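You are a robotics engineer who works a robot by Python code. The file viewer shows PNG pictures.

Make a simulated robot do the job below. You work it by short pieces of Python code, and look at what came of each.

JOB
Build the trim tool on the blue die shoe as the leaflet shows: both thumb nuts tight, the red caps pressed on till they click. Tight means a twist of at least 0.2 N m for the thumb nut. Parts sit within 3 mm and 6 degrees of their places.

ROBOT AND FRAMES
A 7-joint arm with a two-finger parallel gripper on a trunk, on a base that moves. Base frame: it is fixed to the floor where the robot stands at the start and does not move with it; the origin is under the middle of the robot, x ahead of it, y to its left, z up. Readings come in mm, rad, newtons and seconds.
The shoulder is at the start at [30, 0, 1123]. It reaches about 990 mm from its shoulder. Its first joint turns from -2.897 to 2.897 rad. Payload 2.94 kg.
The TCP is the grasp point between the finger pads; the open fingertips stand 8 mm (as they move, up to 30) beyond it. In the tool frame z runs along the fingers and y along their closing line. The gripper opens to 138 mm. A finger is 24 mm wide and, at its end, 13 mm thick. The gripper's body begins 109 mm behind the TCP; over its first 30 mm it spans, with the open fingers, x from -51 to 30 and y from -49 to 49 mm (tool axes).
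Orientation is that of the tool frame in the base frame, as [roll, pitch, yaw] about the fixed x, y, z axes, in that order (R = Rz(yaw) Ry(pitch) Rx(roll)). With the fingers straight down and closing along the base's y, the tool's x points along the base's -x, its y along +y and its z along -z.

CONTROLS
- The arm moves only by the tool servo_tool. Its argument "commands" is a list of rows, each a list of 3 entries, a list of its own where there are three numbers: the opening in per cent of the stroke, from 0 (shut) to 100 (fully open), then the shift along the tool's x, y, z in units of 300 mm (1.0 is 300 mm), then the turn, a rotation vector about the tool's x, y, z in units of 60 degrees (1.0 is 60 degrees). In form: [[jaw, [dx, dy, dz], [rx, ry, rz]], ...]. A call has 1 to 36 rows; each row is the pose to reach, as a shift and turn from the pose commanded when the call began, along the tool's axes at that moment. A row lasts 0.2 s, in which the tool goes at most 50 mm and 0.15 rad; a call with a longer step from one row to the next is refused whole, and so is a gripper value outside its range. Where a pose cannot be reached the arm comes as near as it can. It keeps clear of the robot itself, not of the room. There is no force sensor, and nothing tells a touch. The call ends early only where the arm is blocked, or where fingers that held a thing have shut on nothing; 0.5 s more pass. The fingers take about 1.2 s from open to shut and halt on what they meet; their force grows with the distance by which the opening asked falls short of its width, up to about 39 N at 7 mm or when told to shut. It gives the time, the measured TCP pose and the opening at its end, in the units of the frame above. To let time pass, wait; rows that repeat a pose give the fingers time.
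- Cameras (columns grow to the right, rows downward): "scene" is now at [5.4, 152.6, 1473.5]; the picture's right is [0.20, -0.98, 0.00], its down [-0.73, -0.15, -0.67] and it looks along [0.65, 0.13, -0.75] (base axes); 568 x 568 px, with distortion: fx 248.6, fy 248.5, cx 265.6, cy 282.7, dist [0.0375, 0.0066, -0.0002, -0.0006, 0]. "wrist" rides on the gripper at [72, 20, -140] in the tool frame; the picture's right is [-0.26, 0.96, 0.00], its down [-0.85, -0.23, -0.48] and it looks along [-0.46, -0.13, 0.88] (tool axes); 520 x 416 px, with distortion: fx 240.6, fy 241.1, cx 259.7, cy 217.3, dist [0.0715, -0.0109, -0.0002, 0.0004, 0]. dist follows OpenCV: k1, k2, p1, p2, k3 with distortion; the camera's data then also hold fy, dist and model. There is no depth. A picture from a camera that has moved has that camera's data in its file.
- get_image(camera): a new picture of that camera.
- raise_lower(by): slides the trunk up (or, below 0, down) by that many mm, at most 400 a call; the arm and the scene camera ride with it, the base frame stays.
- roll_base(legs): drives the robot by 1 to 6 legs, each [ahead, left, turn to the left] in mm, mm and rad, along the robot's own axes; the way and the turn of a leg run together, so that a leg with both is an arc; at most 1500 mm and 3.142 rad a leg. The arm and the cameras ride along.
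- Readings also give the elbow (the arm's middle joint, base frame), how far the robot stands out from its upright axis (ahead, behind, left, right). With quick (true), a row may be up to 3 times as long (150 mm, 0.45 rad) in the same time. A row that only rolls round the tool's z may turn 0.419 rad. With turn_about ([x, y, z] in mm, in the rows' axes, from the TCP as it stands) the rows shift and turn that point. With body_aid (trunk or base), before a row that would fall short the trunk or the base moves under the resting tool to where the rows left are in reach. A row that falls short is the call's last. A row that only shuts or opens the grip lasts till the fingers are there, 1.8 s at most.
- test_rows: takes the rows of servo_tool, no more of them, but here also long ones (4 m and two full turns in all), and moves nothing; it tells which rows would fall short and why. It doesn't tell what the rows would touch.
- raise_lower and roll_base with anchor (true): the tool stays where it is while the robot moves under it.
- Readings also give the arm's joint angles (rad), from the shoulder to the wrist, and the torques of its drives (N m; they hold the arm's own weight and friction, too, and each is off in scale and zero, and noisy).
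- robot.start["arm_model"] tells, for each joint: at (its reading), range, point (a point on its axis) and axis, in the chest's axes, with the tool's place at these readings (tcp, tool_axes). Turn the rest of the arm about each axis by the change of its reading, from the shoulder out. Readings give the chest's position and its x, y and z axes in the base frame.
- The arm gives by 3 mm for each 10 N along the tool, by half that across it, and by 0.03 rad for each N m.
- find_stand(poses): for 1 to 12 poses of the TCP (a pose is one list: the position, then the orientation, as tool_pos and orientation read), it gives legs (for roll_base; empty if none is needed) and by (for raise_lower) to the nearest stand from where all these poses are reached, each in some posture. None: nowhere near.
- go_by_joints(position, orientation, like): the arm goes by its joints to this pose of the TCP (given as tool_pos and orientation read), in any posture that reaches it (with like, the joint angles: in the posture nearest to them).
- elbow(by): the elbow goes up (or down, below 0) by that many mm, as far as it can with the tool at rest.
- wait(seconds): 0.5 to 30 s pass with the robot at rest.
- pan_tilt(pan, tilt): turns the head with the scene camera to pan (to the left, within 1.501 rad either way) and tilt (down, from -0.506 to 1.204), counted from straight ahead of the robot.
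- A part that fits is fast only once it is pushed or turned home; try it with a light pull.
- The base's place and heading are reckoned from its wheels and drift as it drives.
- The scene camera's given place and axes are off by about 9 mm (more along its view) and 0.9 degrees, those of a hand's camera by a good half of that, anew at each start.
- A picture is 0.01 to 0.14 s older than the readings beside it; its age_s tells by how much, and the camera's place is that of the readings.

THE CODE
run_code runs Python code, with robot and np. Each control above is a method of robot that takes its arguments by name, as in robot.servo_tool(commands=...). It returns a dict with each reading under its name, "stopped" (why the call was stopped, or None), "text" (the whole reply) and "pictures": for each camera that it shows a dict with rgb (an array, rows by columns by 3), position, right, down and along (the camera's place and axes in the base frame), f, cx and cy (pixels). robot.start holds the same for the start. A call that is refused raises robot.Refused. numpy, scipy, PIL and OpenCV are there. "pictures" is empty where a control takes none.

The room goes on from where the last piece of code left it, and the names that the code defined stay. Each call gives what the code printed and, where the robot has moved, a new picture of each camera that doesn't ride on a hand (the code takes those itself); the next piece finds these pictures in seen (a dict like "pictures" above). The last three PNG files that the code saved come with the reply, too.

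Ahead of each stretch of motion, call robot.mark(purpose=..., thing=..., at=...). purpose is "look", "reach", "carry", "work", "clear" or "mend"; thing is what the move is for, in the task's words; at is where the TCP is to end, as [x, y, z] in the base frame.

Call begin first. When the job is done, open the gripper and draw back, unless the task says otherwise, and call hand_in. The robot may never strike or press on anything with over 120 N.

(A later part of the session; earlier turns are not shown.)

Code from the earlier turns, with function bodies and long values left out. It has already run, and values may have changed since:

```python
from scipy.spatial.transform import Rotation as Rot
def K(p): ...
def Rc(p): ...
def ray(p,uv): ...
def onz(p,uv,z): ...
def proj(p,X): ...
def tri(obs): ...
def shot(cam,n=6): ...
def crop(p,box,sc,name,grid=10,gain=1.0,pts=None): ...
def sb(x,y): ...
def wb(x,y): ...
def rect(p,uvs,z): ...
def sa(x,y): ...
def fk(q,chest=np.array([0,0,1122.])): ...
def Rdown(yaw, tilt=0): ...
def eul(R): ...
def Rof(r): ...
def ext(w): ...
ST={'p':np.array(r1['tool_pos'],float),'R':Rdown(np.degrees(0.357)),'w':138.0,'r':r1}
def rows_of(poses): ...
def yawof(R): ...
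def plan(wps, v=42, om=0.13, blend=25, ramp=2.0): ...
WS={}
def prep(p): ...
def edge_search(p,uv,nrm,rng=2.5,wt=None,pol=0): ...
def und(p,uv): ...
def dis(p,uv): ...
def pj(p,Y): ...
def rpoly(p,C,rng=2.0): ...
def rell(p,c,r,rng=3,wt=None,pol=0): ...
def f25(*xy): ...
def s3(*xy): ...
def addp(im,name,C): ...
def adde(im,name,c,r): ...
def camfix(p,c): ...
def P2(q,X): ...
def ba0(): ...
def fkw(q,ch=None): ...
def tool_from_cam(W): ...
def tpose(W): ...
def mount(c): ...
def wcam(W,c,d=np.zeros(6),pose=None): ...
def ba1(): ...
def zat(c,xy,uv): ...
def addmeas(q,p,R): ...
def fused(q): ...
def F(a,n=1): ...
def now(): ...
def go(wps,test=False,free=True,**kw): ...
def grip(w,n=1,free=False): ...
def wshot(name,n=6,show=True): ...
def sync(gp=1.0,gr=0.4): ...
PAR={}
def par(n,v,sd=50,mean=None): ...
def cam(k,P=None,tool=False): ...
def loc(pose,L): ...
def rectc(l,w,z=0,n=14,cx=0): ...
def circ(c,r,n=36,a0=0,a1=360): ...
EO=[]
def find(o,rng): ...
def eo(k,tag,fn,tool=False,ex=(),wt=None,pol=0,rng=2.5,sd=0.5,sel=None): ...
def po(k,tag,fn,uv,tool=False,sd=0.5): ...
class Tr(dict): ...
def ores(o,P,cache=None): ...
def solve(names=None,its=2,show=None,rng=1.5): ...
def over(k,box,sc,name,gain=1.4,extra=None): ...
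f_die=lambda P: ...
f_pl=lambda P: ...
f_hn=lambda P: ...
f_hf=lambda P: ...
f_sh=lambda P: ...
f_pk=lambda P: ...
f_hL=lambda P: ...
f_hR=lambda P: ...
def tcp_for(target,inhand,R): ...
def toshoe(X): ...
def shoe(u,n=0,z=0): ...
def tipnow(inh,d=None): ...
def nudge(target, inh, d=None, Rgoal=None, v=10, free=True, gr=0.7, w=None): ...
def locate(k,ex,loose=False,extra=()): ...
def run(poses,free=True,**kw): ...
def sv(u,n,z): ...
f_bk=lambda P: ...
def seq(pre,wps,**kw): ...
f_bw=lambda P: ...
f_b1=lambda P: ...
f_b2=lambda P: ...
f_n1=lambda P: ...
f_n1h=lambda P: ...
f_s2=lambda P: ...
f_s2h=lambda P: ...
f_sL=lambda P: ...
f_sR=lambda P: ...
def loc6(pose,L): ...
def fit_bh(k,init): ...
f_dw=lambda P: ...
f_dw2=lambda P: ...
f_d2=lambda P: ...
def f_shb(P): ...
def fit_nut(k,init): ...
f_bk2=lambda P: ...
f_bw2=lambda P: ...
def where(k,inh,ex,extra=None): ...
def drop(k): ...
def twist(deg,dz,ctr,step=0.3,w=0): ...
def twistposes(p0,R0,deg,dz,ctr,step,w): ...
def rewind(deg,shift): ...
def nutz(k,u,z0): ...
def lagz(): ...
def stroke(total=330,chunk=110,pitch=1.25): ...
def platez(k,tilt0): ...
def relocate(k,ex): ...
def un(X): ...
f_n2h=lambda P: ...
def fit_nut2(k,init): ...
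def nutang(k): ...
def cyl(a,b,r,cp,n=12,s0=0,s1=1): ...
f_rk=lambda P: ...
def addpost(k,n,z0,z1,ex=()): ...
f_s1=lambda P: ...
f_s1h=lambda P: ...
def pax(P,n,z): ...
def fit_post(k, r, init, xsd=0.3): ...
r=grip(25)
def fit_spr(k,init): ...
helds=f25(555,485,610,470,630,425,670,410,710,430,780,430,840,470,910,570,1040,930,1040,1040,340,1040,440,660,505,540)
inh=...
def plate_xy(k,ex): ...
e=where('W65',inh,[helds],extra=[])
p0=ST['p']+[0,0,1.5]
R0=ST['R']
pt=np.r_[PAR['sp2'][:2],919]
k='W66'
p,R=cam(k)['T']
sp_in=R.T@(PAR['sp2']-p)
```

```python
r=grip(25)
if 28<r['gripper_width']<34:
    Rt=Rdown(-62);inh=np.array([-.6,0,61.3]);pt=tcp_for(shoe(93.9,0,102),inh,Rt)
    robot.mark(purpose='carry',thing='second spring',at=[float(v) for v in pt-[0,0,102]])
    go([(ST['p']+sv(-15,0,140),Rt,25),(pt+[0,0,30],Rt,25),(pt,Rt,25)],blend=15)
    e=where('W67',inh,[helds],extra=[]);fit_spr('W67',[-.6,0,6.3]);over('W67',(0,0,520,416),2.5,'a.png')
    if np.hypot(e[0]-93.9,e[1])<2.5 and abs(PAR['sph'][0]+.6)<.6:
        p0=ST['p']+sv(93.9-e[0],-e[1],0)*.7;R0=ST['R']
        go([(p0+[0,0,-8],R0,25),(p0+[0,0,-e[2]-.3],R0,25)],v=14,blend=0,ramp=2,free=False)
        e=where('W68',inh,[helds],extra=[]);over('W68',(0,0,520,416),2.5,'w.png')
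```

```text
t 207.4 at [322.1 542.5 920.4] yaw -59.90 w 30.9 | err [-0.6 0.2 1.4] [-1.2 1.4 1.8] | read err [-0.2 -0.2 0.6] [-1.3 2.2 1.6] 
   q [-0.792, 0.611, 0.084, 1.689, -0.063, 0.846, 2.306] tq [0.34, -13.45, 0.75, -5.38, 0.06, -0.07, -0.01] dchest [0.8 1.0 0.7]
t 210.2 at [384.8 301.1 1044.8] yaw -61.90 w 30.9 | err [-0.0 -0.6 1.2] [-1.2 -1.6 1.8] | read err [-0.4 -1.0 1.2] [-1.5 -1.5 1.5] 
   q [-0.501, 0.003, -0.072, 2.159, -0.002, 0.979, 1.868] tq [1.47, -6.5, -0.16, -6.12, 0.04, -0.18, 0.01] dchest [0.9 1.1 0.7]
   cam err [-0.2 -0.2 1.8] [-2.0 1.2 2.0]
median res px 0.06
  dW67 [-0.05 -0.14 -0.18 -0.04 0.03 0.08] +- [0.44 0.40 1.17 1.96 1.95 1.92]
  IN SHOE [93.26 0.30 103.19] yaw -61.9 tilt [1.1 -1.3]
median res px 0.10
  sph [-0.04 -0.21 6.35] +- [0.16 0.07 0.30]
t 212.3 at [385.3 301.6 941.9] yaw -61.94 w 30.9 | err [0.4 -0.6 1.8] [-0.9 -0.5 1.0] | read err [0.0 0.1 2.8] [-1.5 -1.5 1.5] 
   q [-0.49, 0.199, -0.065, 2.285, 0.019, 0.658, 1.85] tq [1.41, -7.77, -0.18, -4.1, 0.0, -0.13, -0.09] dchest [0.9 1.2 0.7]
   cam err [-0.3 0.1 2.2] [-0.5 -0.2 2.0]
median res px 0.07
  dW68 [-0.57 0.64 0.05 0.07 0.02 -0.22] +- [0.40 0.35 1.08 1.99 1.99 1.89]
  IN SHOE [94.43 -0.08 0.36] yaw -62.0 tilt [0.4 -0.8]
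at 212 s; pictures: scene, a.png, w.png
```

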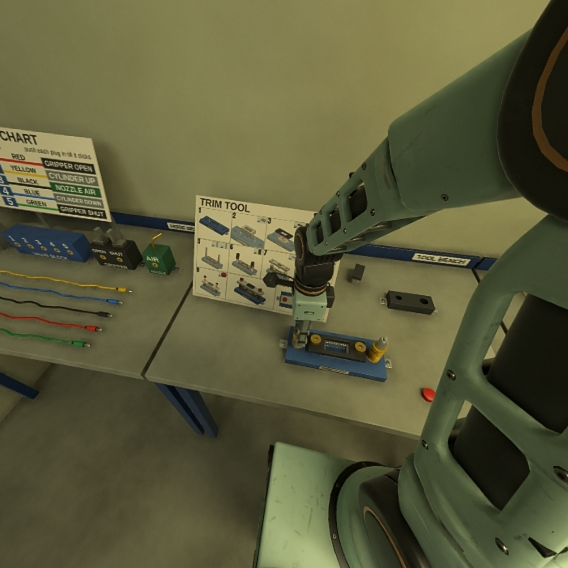

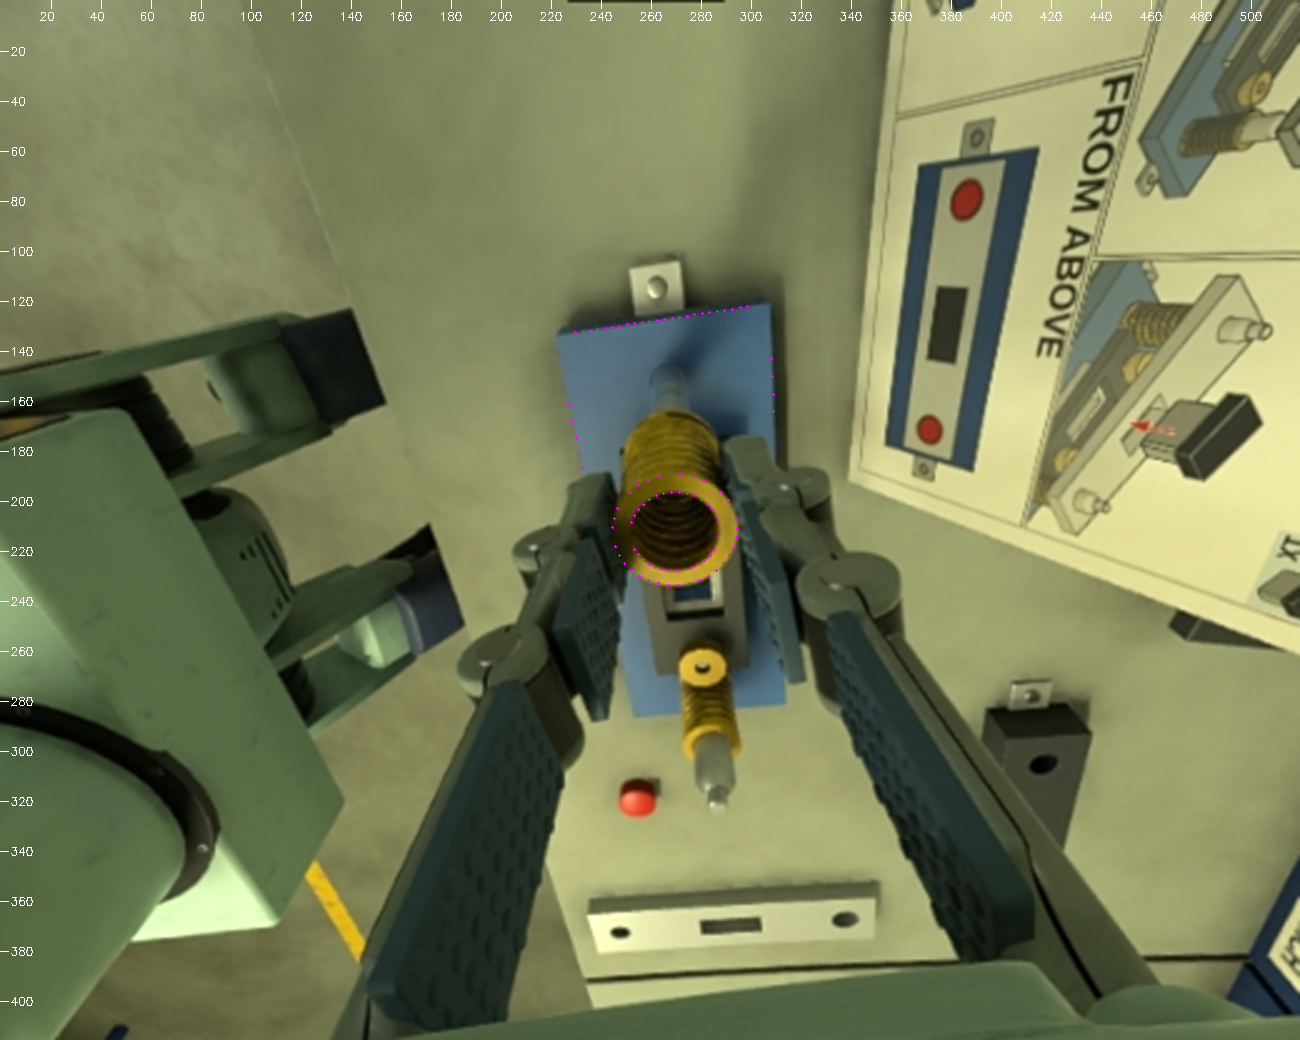

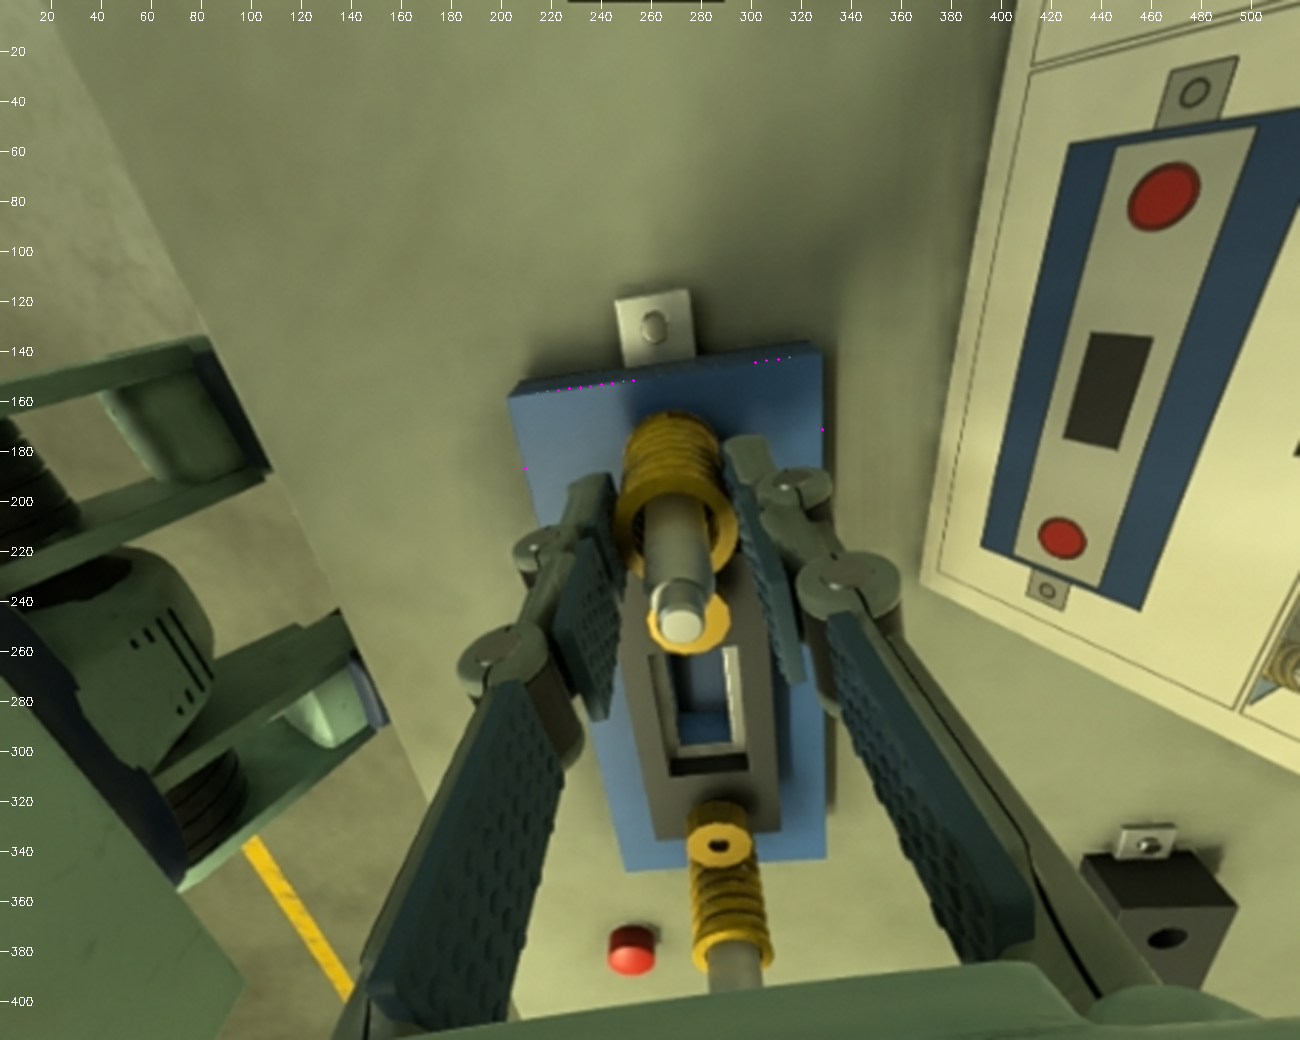

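```python
drop('W67');drop('W68')
robot.mark(purpose='clear',thing='second spring',at=[float(v) for v in shoe(93.9,0,150)])
p0=ST['p']+[0,0,1.2];R0=ST['R']
run([(p0,R0,50),(p0,R0,50)],free=False)
robot.mark(purpose='reach',thing='top plate',at=[545.5,-132.4,890])
pt=np.array([545.5,-132.4,912]);Rt=Rdown(20.75);ST['p']=ST['p']+[0,0,.7]
go([(p0+[0,0,98],R0,50),(pt+[0,0,118],Rdown(15),72),(pt,Rt,72)],blend=14)
W69=wshot('W69',show=False);k='W69'
f72=[f25(500,500,545,485,575,560,500,800,460,1040,300,1040,340,680,420,560),f25(790,420,860,415,945,450,1065,540,1230,1000,1030,965,905,670,795,480)]
par('d'+k,np.zeros(6),[.4,.4,.4,1,1,1]);eo(k,'pl',f_pl,ex=f72);eo(k,'hn',f_hn);eo(k,'hf',f_hf)
par('slot',[52,22]);f_sl=lambda P:loc(P['pl'],rectc(*P['slot']));eo(k,'sl',f_sl);eo('W1','sl',f_sl)
solve(['d'+k,'pl','pls','slot'],show=['d'+k,'pl','pls','slot'])
p,R=cam(k)['T'];print(F(R.T@(PAR['pl'][:3]-p),2),F(R[:2,2]*1000));over(k,(0,0,520,416),2.5,'w.png',gain=1.1)
```

```text
t 212.9 at [385.1 301.8 941.6] yaw -61.92 w 49.6 | err [0.2 -0.3 0.4] [0.7 -0.4 1.4] | read err [-0.1 -0.2 1.6] [0.7 -1.4 1.5] 
   q [-0.49, 0.199, -0.065, 2.286, 0.021, 0.656, 1.848] tq [0.39, -7.88, 0.0, -4.42, -0.08, -0.15, 0.1] dchest [0.8 1.0 0.7]
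t 217.1 at [546.0 -132.7 912.6] yaw 20.94 w 71.5 | err [0.5 -0.3 0.6] [4.4 -1.3 3.3] | read err [0.5 -0.5 0.0] [4.1 -0.6 2.4] 
   q [0.391, 0.52, -0.499, 1.963, 0.365, 0.747, -1.114] tq [-0.01, -11.13, -1.65, -4.64, -0.07, 0.09, 0.05] dchest [0.6 -0.7 -0.5]
   cam err [-0.7 -1.0 1.2] [2.2 -1.1 1.4]
median res px 0.10
  dW69 [0.25 0.62 0.01 0.05 0.10 0.54] +- [0.08 0.08 0.13 0.97 0.86 0.58]
  pl [546.33 -132.28 872.48 20.72] +- [0.03 0.06 0.07 0.02]
  pls [235.40 53.64 93.87 8.70 11.16] +- [0.08 0.08 0.04 0.03 0.03]
  slot [51.09 21.41] +- [0.14 0.14]
[-0.44 -0.27 40.34] [1.2 3.9]
at 217 s; pictures: scene, w.png
```

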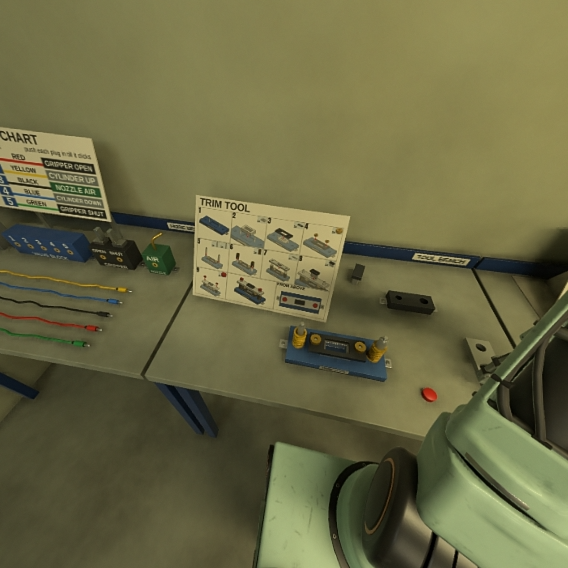

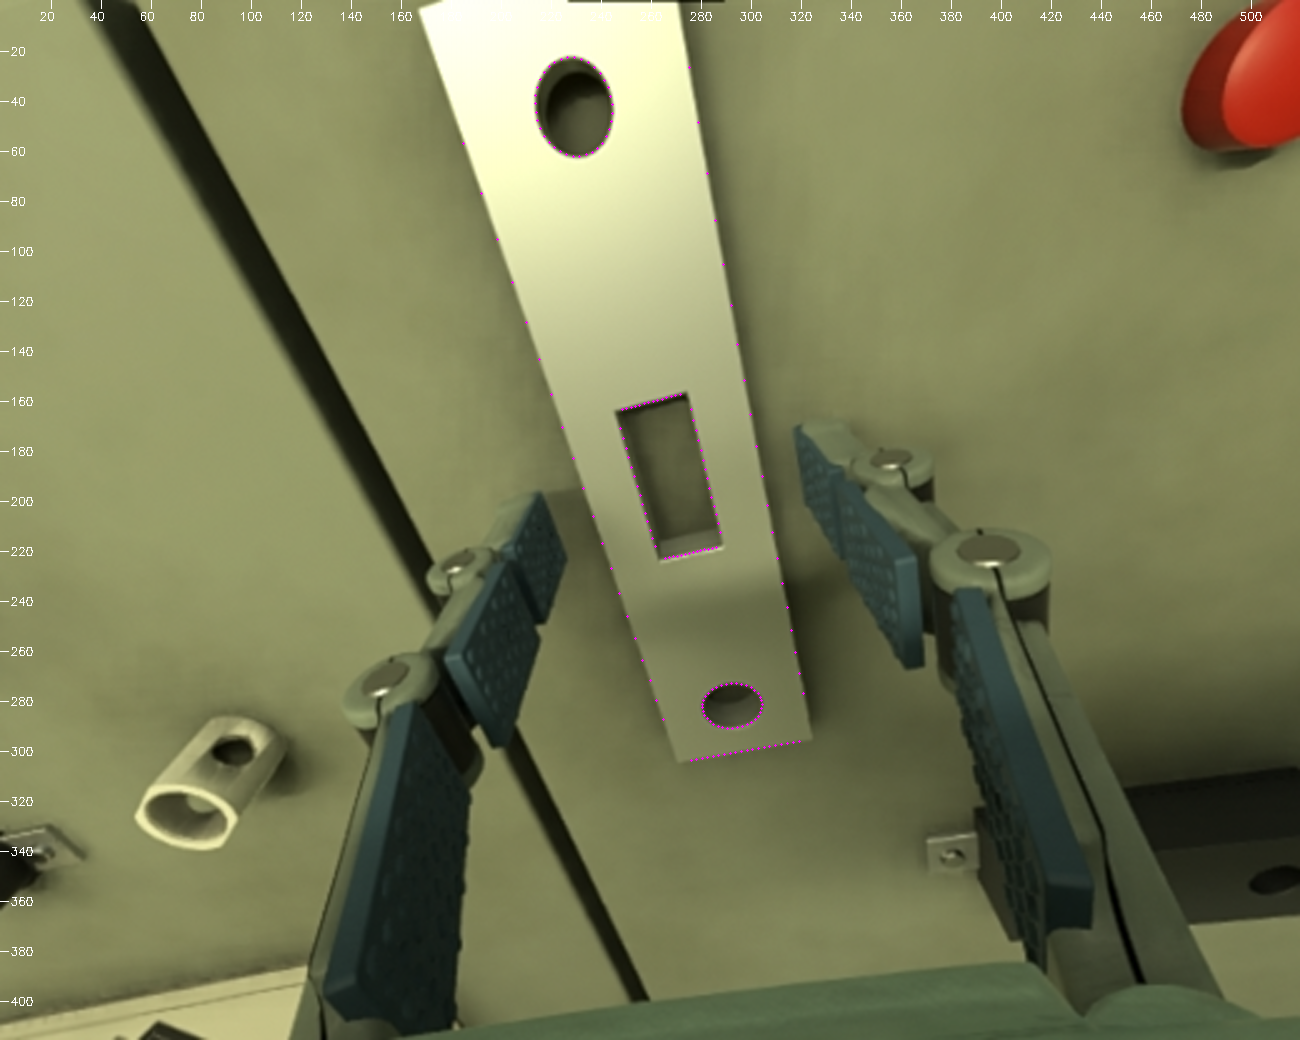

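```python
dR=Rot.from_rotvec(.5*Rot.from_matrix(Rdown(20.72)@R.T).as_rotvec()).as_matrix()
go([(ST['p']+np.array([545.5,-132.6,890.3])-p,dR@ST['R'],66)],v=12,ramp=1.3)
r=grip(0);W70=wshot('W70',show=False)
f54=[f25(525,490,570,478,592,550,545,735,500,810,470,1040,320,1040,390,680,460,560),f25(760,425,820,420,895,460,985,570,1130,1000,1000,965,850,675,760,480)]
def fit_th(k,init):
    par('th',init,[5,5,1,.3,2,3]);EO[:]=[o for o in EO if not o['tag'].startswith('th')]
    eo(k,'th0',lambda P:loc6(P['th'],rectc(*P['pls'][:2],n=20)),tool=True,ex=f54);eo(k,'th1',lambda P:loc6(P['th'],rectc(*P['slot'])),tool=True,sd=1)
    eo(k,'th2',lambda P:loc6(P['th'],circ([P['pls'][2],0,0],P['pls'][3])),tool=True);eo(k,'th3',lambda P:loc6(P['th'],circ([-P['pls'][2],0,0],P['pls'][4])),tool=True);solve(['th'],its=3)
p,R=now();fit_th('W70',np.r_[R.T@(PAR['pl'][:3]-p),0,0,0]*[1,0,1,1,1,1])
if 50<r['gripper_width']<56:
    inh=loc6(PAR['th'],[0,0,14])[0];Rt=Rdown(-69.0+PAR['th'][5]);pt=tcp_for(shoe(0,0,104),inh,Rt)
    robot.mark(purpose='carry',thing='top plate',at=[float(v) for v in pt-[0,0,49]])
    go([(ST['p']+[0,0,155],Rdown(12),0),(pt+[0,0,32],Rt,0),(pt,Rt,0)],blend=14,v=36,om=.12,ramp=2.5)
    W71=wshot('W71');fit_th('W71',PAR['th'])
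```

```text
t 218.3 at [546.3 -134.3 889.4] yaw 20.79 w 65.8 | err [1.1 -1.6 -0.0] [-1.0 -4.3 2.6] | read err [0.7 -0.6 -0.7] [0.6 -4.3 2.4] 
   q [0.412, 0.565, -0.473, 1.972, 0.393, 0.689, -1.134] tq [0.06, -11.52, -2.0, -4.07, -0.1, -0.17, 0.09] dchest [0.7 -0.4 -0.5]
t 219.4 at [545.7 -133.0 890.2] yaw 20.79 w 53.6 | err [0.5 -0.3 0.7] [0.2 -3.3 2.7] | read err [0.2 0.5 1.2] [0.6 -4.3 0.4] 
   q [0.41, 0.562, -0.473, 1.974, 0.391, 0.691, -1.131] tq [2.26, -10.94, -1.51, -4.47, 0.02, -0.57, -0.18] dchest [0.5 -0.3 -0.4]
   cam err [1.1 -0.4 1.7] [-3.2 -1.7 3.7]
median res px 0.10
  th [-0.31 -0.04 18.11 -0.07 0.07 0.12] +- [0.07 0.04 0.13 0.24 0.09 0.03]
t 224.0 at [418.5 213.1 1016.1] yaw -68.71 w 53.6 | err [-0.2 -0.6 -0.3] [3.1 2.2 3.0] | read err [-0.7 -0.5 -0.6] [3.2 2.9 3.7] 
   q [-0.326, -0.021, -0.173, 2.281, 0.0, 0.881, 1.71] tq [0.29, -6.38, 0.36, -6.4, -0.02, -0.08, 0.11] dchest [1.0 -0.3 -0.5]
   cam err [-0.3 0.1 -0.9] [5.5 3.9 1.6]
median res px 0.20
  th [-0.63 -0.19 18.08 -0.18 0.24 0.16] +- [0.07 0.05 0.15 0.24 0.10 0.03]
at 224 s; pictures: scene, w.png
```

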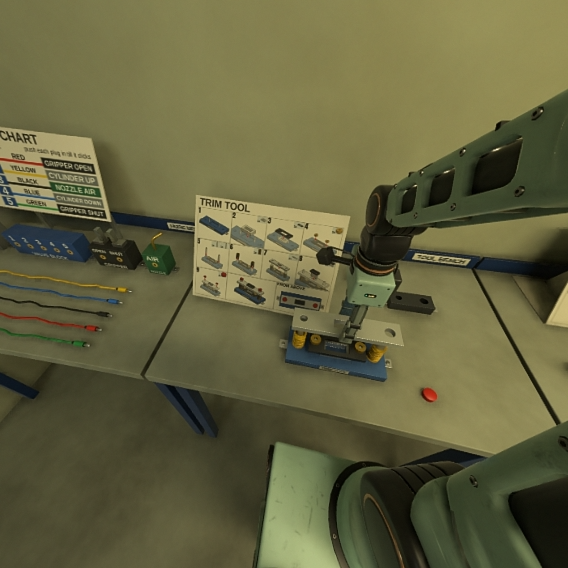

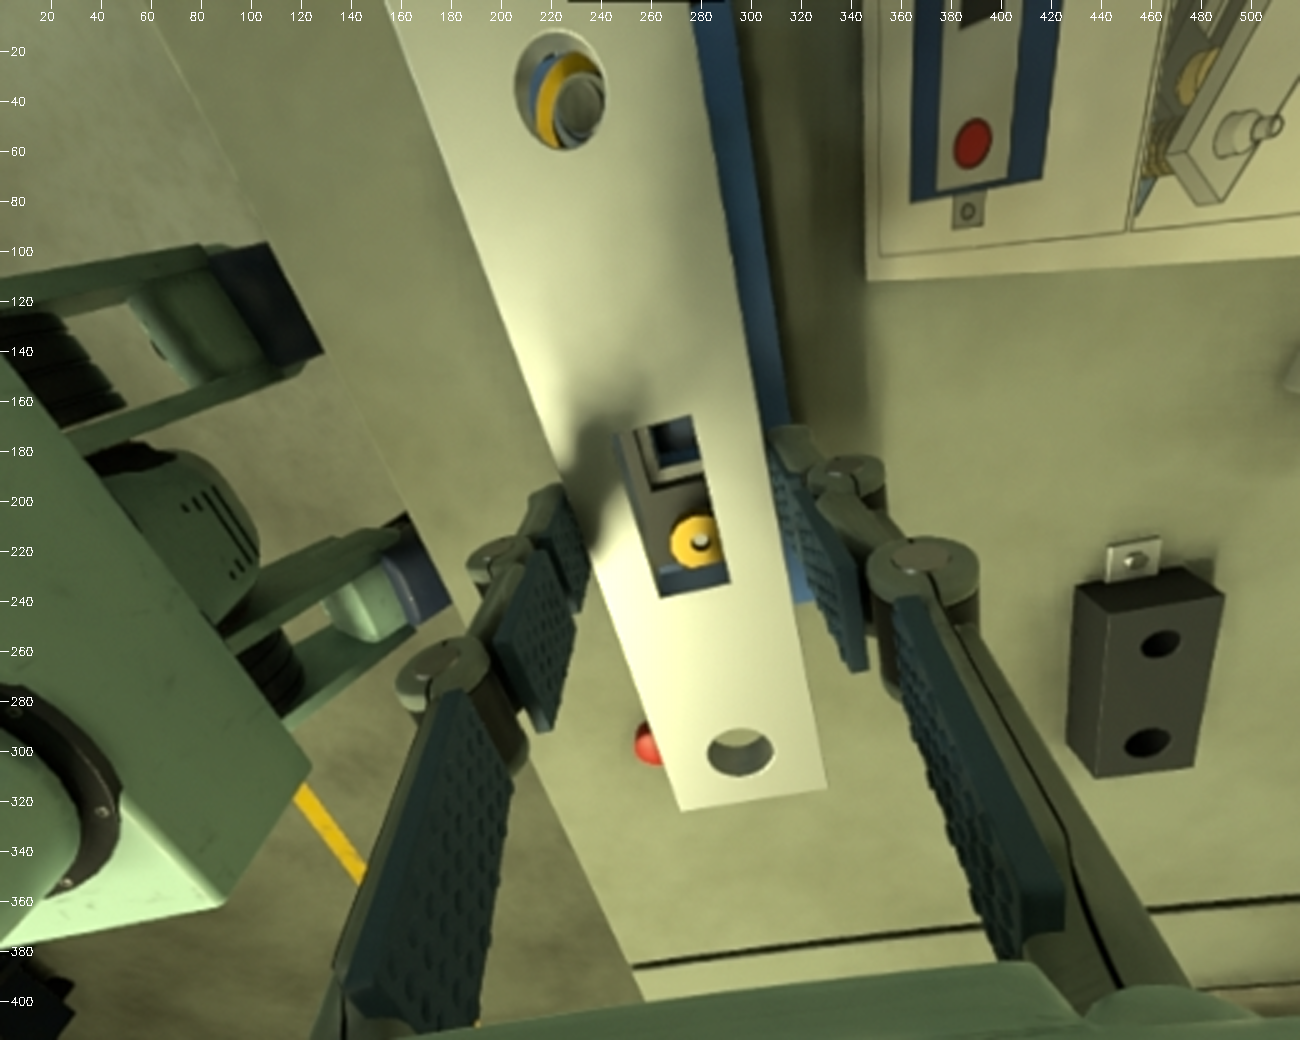

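```python
c=cam('W71');p,R=c['T'];E=np.array([toshoe(p+R@loc6(PAR['th'],[s*93.9,0,14])[0])-[s*93.9,0,0] for s in(1,-1)]);print(F(E,2))
print('left post top',F(toshoe(onz(c,f25(579,102)[0],975.5)),2))
e=E.mean(0);p0=ST['p']+sv(-e[0],-e[1],0)*.7;R0=Rot.from_rotvec([-.001,-.001,-.001]).as_matrix()@ST['R']
go([(p0+[0,0,-6],R0,0),(p0+[0,0,-27],R0,0)],v=6,blend=0,ramp=1.3,free=False)
W72=wshot('W72');fit_th('W72',PAR['th'])
p,R=now();print(F([toshoe(p+R@loc6(PAR['th'],[s*93.9,0,14])[0])-[s*93.9,0,0] for s in(1,-1)],2))
```

```text
[-0.58 0.76 104.40 -0.57 0.33 102.86]
left post top [94.42 -0.61 95.24]
t 225.5 at [417.9 213.7 990.0] yaw -68.72 w 53.6 | err [-1.0 -0.5 0.6] [-4.3 1.1 3.9] | read err [0.2 -0.1 0.3] [-4.6 1.6 3.6] 
   q [-0.328, 0.03, -0.169, 2.316, 0.0, 0.798, 1.716] tq [0.74, -7.36, 0.15, -5.66, 0.15, -0.15, -0.03] dchest [0.9 -0.3 -0.5]
   cam err [-0.9 0.1 -1.5] [-2.5 1.6 4.8]
median res px 0.10
  th [-0.60 -0.18 18.13 -0.26 0.17 0.15] +- [0.06 0.05 0.14 0.24 0.10 0.03]
[-0.13 1.11 77.46 -0.13 0.64 77.80]
at 226 s; pictures: scene, w.png
```

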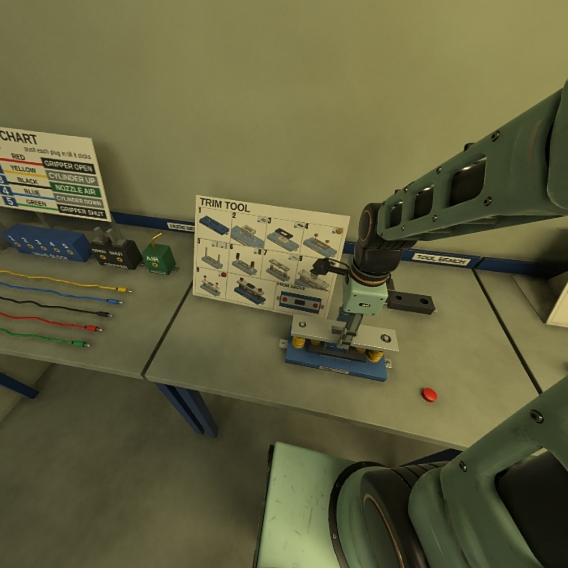

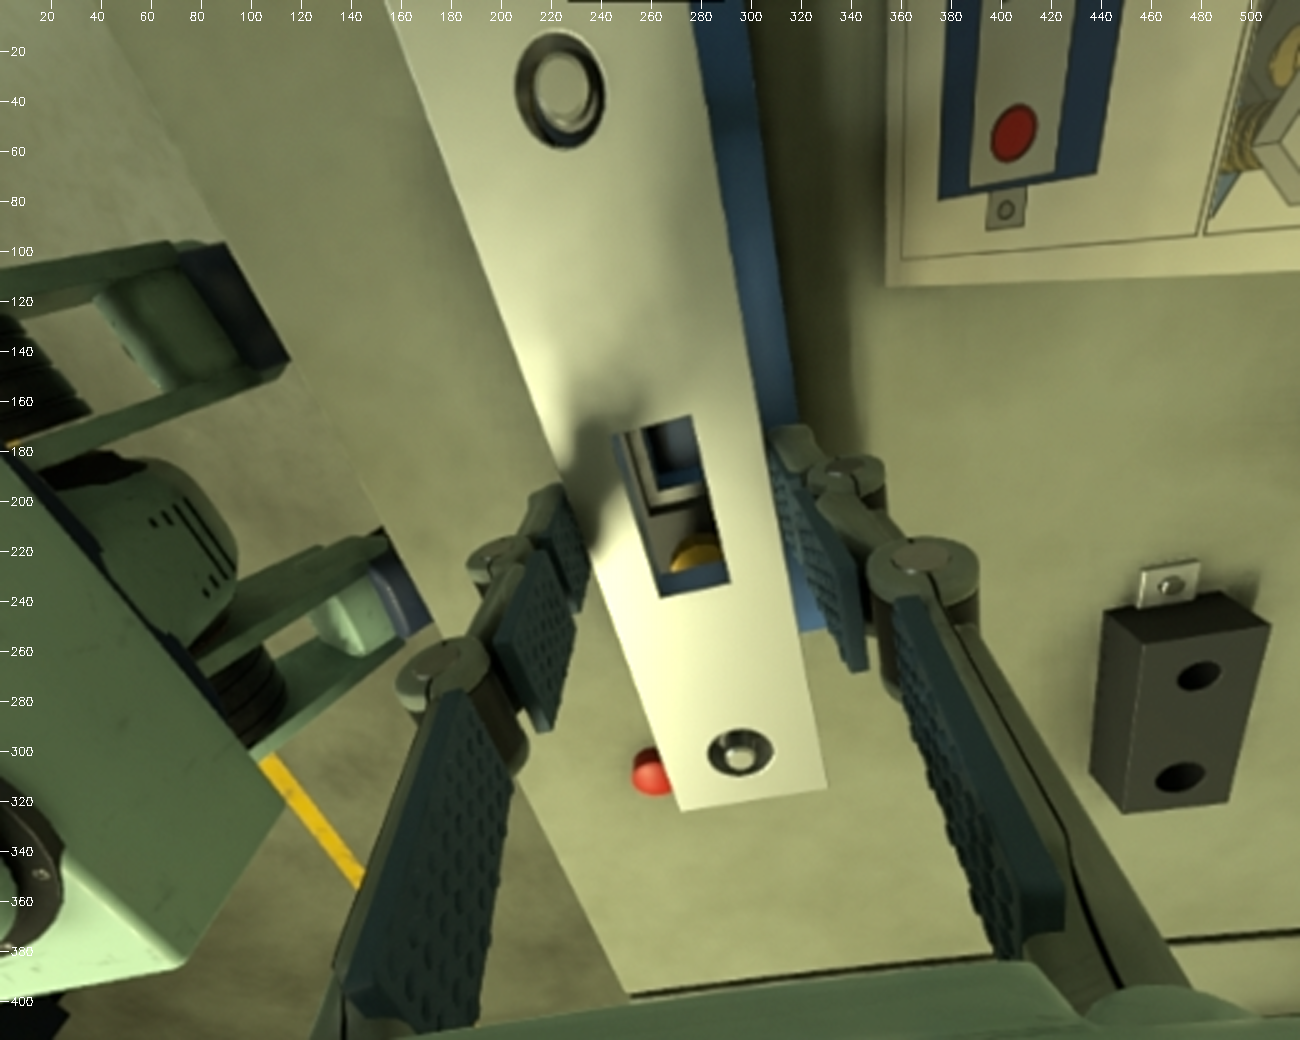

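```python
go([(ST['p']+sv(0,-.6,-23.5),ST['R'],0)],v=6,ramp=1.3,free=False)
W73=wshot('W73');fit_th('W73',PAR['th'])
p,R=now();print(F([toshoe(p+R@loc6(PAR['th'],[s*93.9,0,14])[0])-[s*93.9,0,0] for s in(1,-1)],2))
# the punch, from earlier views
print(tri([(cam('W51'),f25(1122,502)[0]),(cam('W50'),f25(1024,440)[0]),(cam('W1'),(425,250.3)),(cam('W59'),f25(869,858)[0])]))
print(tri([(cam('W51'),f25(1063,650)[0]),(cam('W50'),f25(988,568)[0]),(cam('W36'),f25(652,496)[0]),(cam('W63'),f25(915,818)[0]),(cam('W37'),f25(963,197)[0])]))
print(tri([(cam('W51'),f25(983,649)[0]),(cam('W57'),f25(1193,613)[0]),(cam('W63'),f25(832,833)[0]),(cam('W37'),f25(806,206)[0])]))
crop(WS['W51'],(370,175,460,270),11,'a.png',gain=1.8);crop(WS['W57'],(440,160,520,255),11,'b.png',gain=1.8);
```

```text
t 226.9 at [419.8 213.9 968.0] yaw -68.86 w 53.6 | err [0.3 -0.5 2.2] [-2.7 2.1 1.5] | read err [0.5 -1.0 2.1] [-2.7 2.3 1.6] 
   q [-0.321, 0.082, -0.169, 2.337, 0.016, 0.726, 1.7] tq [1.19, -6.39, -0.11, -5.16, 0.24, -0.48, -0.24] dchest [0.6 -0.5 -0.4]
   cam err [-0.8 -0.9 1.7] [-2.6 2.5 2.2]
median res px 0.15
  th [-0.70 -0.10 18.29 -0.23 0.22 0.17] +- [0.07 0.05 0.16 0.25 0.11 0.04]
[-0.66 -1.04 55.57 -0.66 -0.98 55.40]
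(array([678.9, 262. , 903.1]), [array([-1. , -0.8]), array([-0.5,  0.2]), array([0.3, 0.1]), array([0.5, 0.4])])
(array([740.2, 270.5, 902.6]), [array([-0.4,  0.2]), array([-0.8,  0.4]), array([0.3, 0.6]), array([-0.3, -0.5]), array([ 1. , -1.1])])
(array([743. , 241.3, 904. ]), [array([-0.4,  0.5]), array([-0.5,  0.6]), array([-0.2, -0.3]), array([ 2. , -2.3])])
at 227 s; pictures: scene, w.png, a.png, b.png
```

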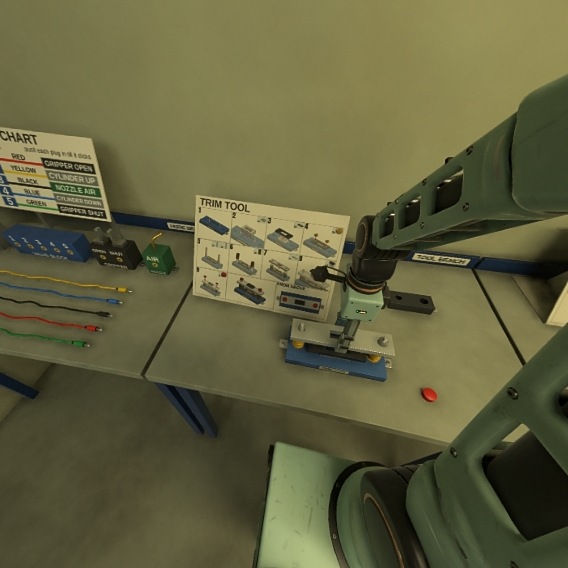

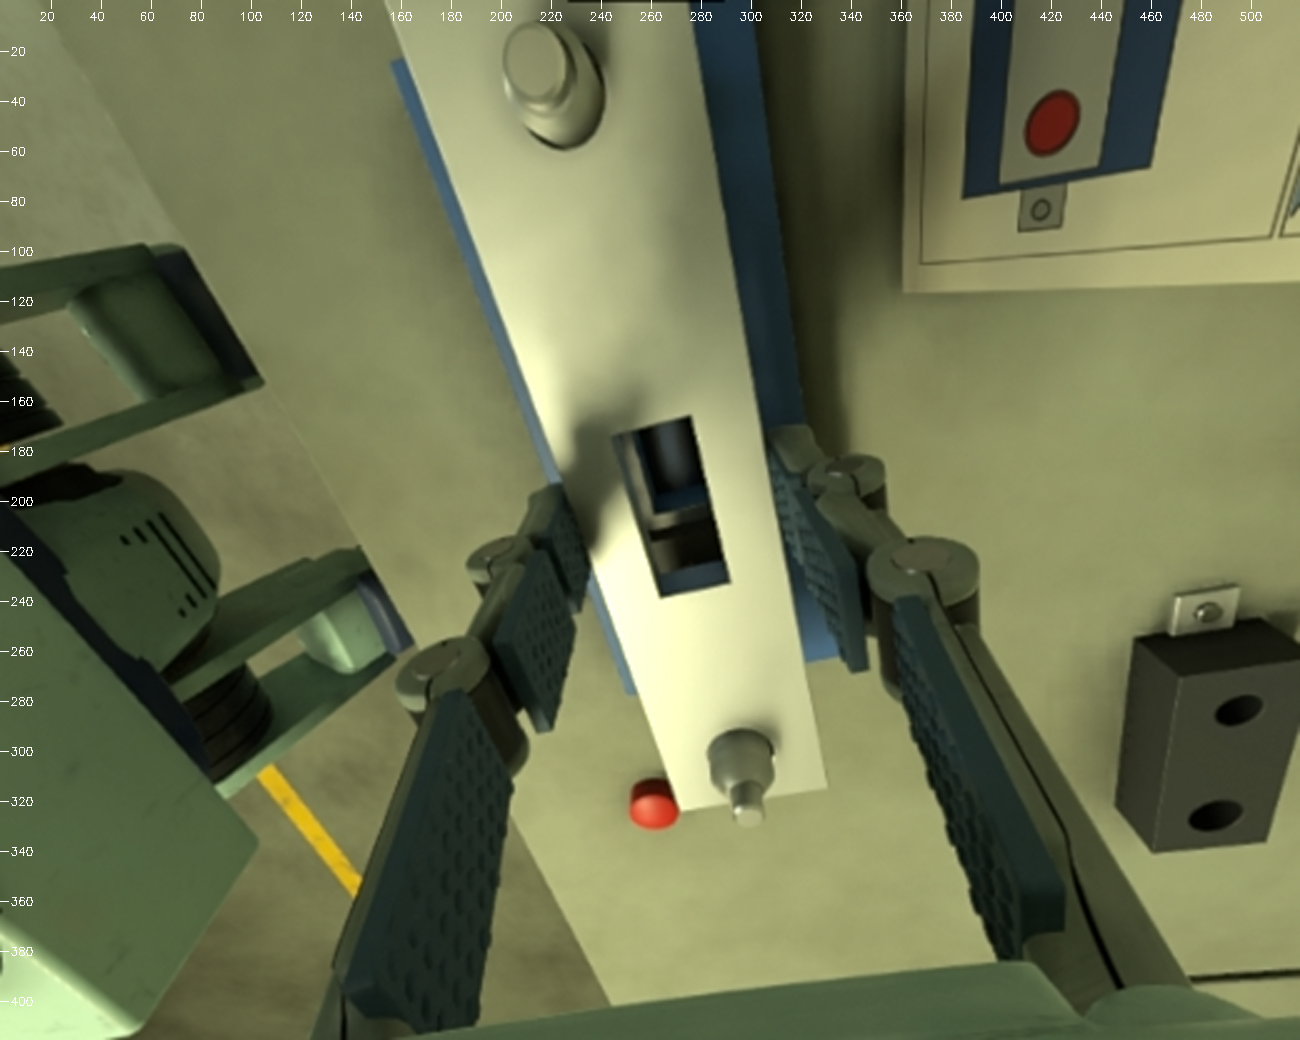

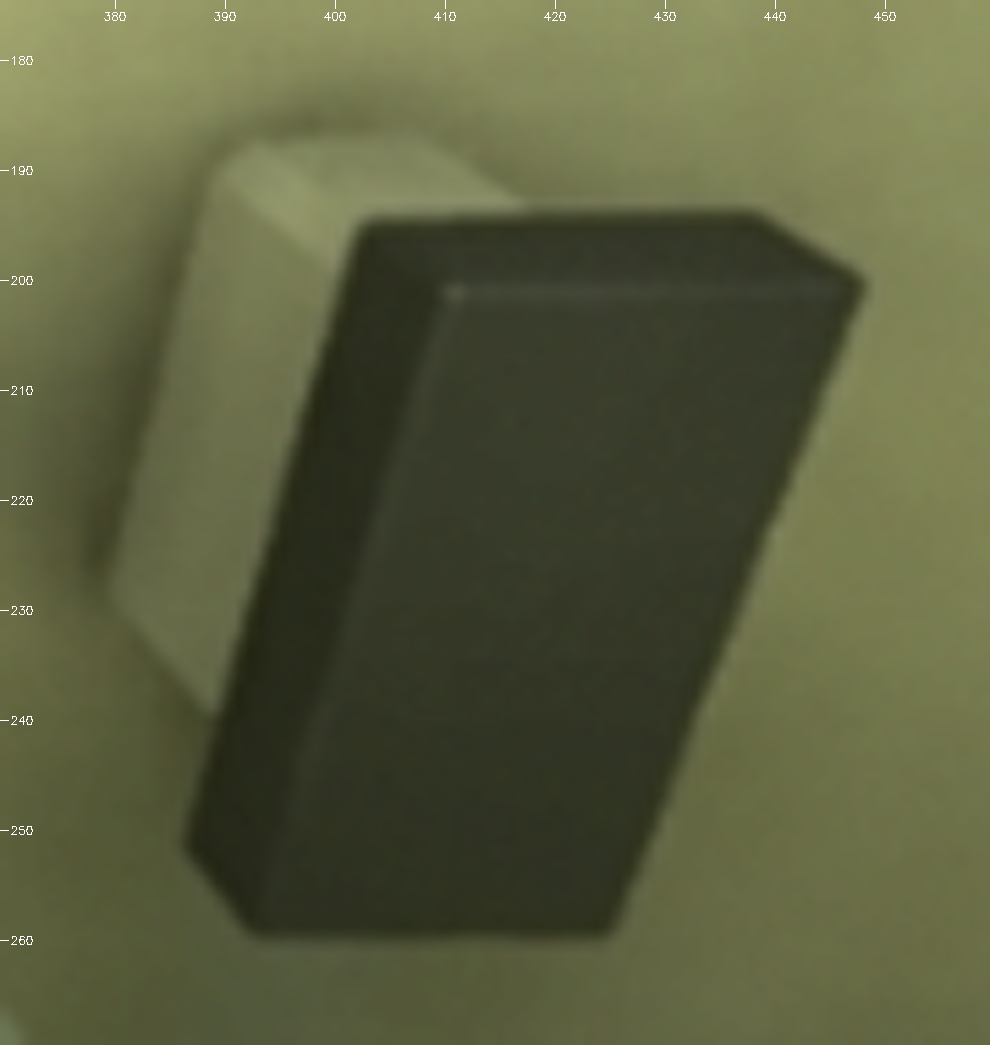

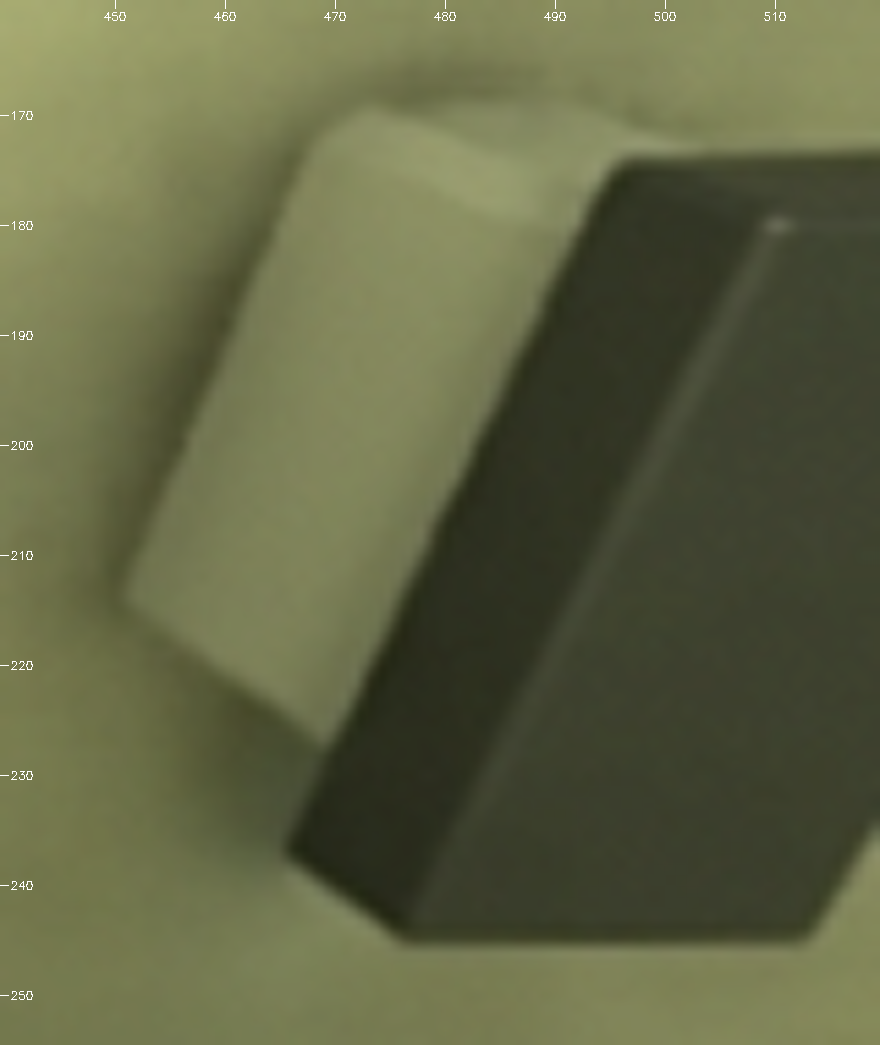

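```python
def plane(k,a,b):
    c=cam(k);n=np.cross(ray(c,f25(*a)[0]),ray(c,f25(*b)[0]));n/=np.linalg.norm(n);return n,n@c['position']
PL=[plane('W63',(940,0),(1299,225)),plane('W67',(848,483),(1299,655)),plane('W59',(957,527),(1190,1010)),plane('W71',(866,281),(1299,255)),plane('W36',(1106,375),(1106,870))]
for z in(860,950,1050,1117):
    A=np.array([p_[0][:2] for p_ in PL]);b=np.array([p_[1]-p_[0][2]*z for p_ in PL]);xy=np.linalg.lstsq(A,b,rcond=None)[0];print(z,un(np.r_[xy,z]),F(A@xy-b))
print('base back corner',un(onz(cam('W63'),f25(1037,588)[0],860)),un(onz(cam('W63'),f25(1299,497)[0],860)),un(onz(cam('W36'),f25(960,880)[0],860)))
par('pu',[711,251.6,903,7.7]);par('pus',[62,30,12,49.6,19.8])
f_pu=lambda P:loc(P['pu'],rectc(*P['pus'][:2]));f_pub=lambda P:loc(P['pu'],rectc(P['pus'][0],P['pus'][1],-P['pus'][2]))
f_puf=lambda P:loc(P['pu'],rectc(P['pus'][3],P['pus'][4],858.5-P['pu'][2]))
def sides(*s): return [i for a in s for i in range(a*14,a*14+14)]
for k,st,sb_ in[('W51',(1,2),(0,3)),('W50',(1,2),(0,3)),('W57',(1,2),(0,3)),('W36',(1,2),(0,)),('W37',(1,2),(0,)),('W1',(1,2),(0,3))]:
    eo(k,'pu',f_pu,sel=sides(*st));eo(k,'pub',f_pub,sel=sides(*sb_))
    if k in('W51','W57','W36','W50'): eo(k,'puf',f_puf,sel=sides(*sb_),sd=1)
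solve(['pu','pus'],its=3);over('W51',(370,175,460,270),11,'a.png',gain=1.8)
S2=shot('scene');cs=camfix(S2,PAR['cs']);p,R=now()
box=np.array([[x,y,z] for x in(-51,30) for y in(-49,49) for z in(-109,-139)]+[[70,14,-131],[95,40,-150],[95,-5,-150]])
crop(S2,(300,200,430,350),8,'c.png',gain=1.6,pts=P2(cs,p+box@R.T));
```

```text
860 u 69.8 n 559.7 z 860.0 [-0.1 -1.2 0.2 1.0 -0.4]
950 u 67.8 n 611.0 z 950.0 [0.2 -1.1 0.6 0.3 -0.9]
1050 u 65.6 n 668.1 z 1050.0 [0.5 -1.0 1.1 -0.4 -1.4]
1117 u 64.1 n 706.4 z 1117.0 [0.8 -1.0 1.4 -0.9 -1.8]
base back corner u 61.7 n 752.0 z 860.0 u 139.0 n 756.7 z 860.0 u 590.0 n 772.2 z 860.0
median res px 0.11
  pu [711.56 252.19 901.69 7.23] +- [0.08 0.14 0.25 0.16]
  pus [63.50 31.55 9.47 49.15 18.63] +- [0.18 0.27 0.37 0.44 0.42]
at 227 s; pictures: a.png, c.png
```

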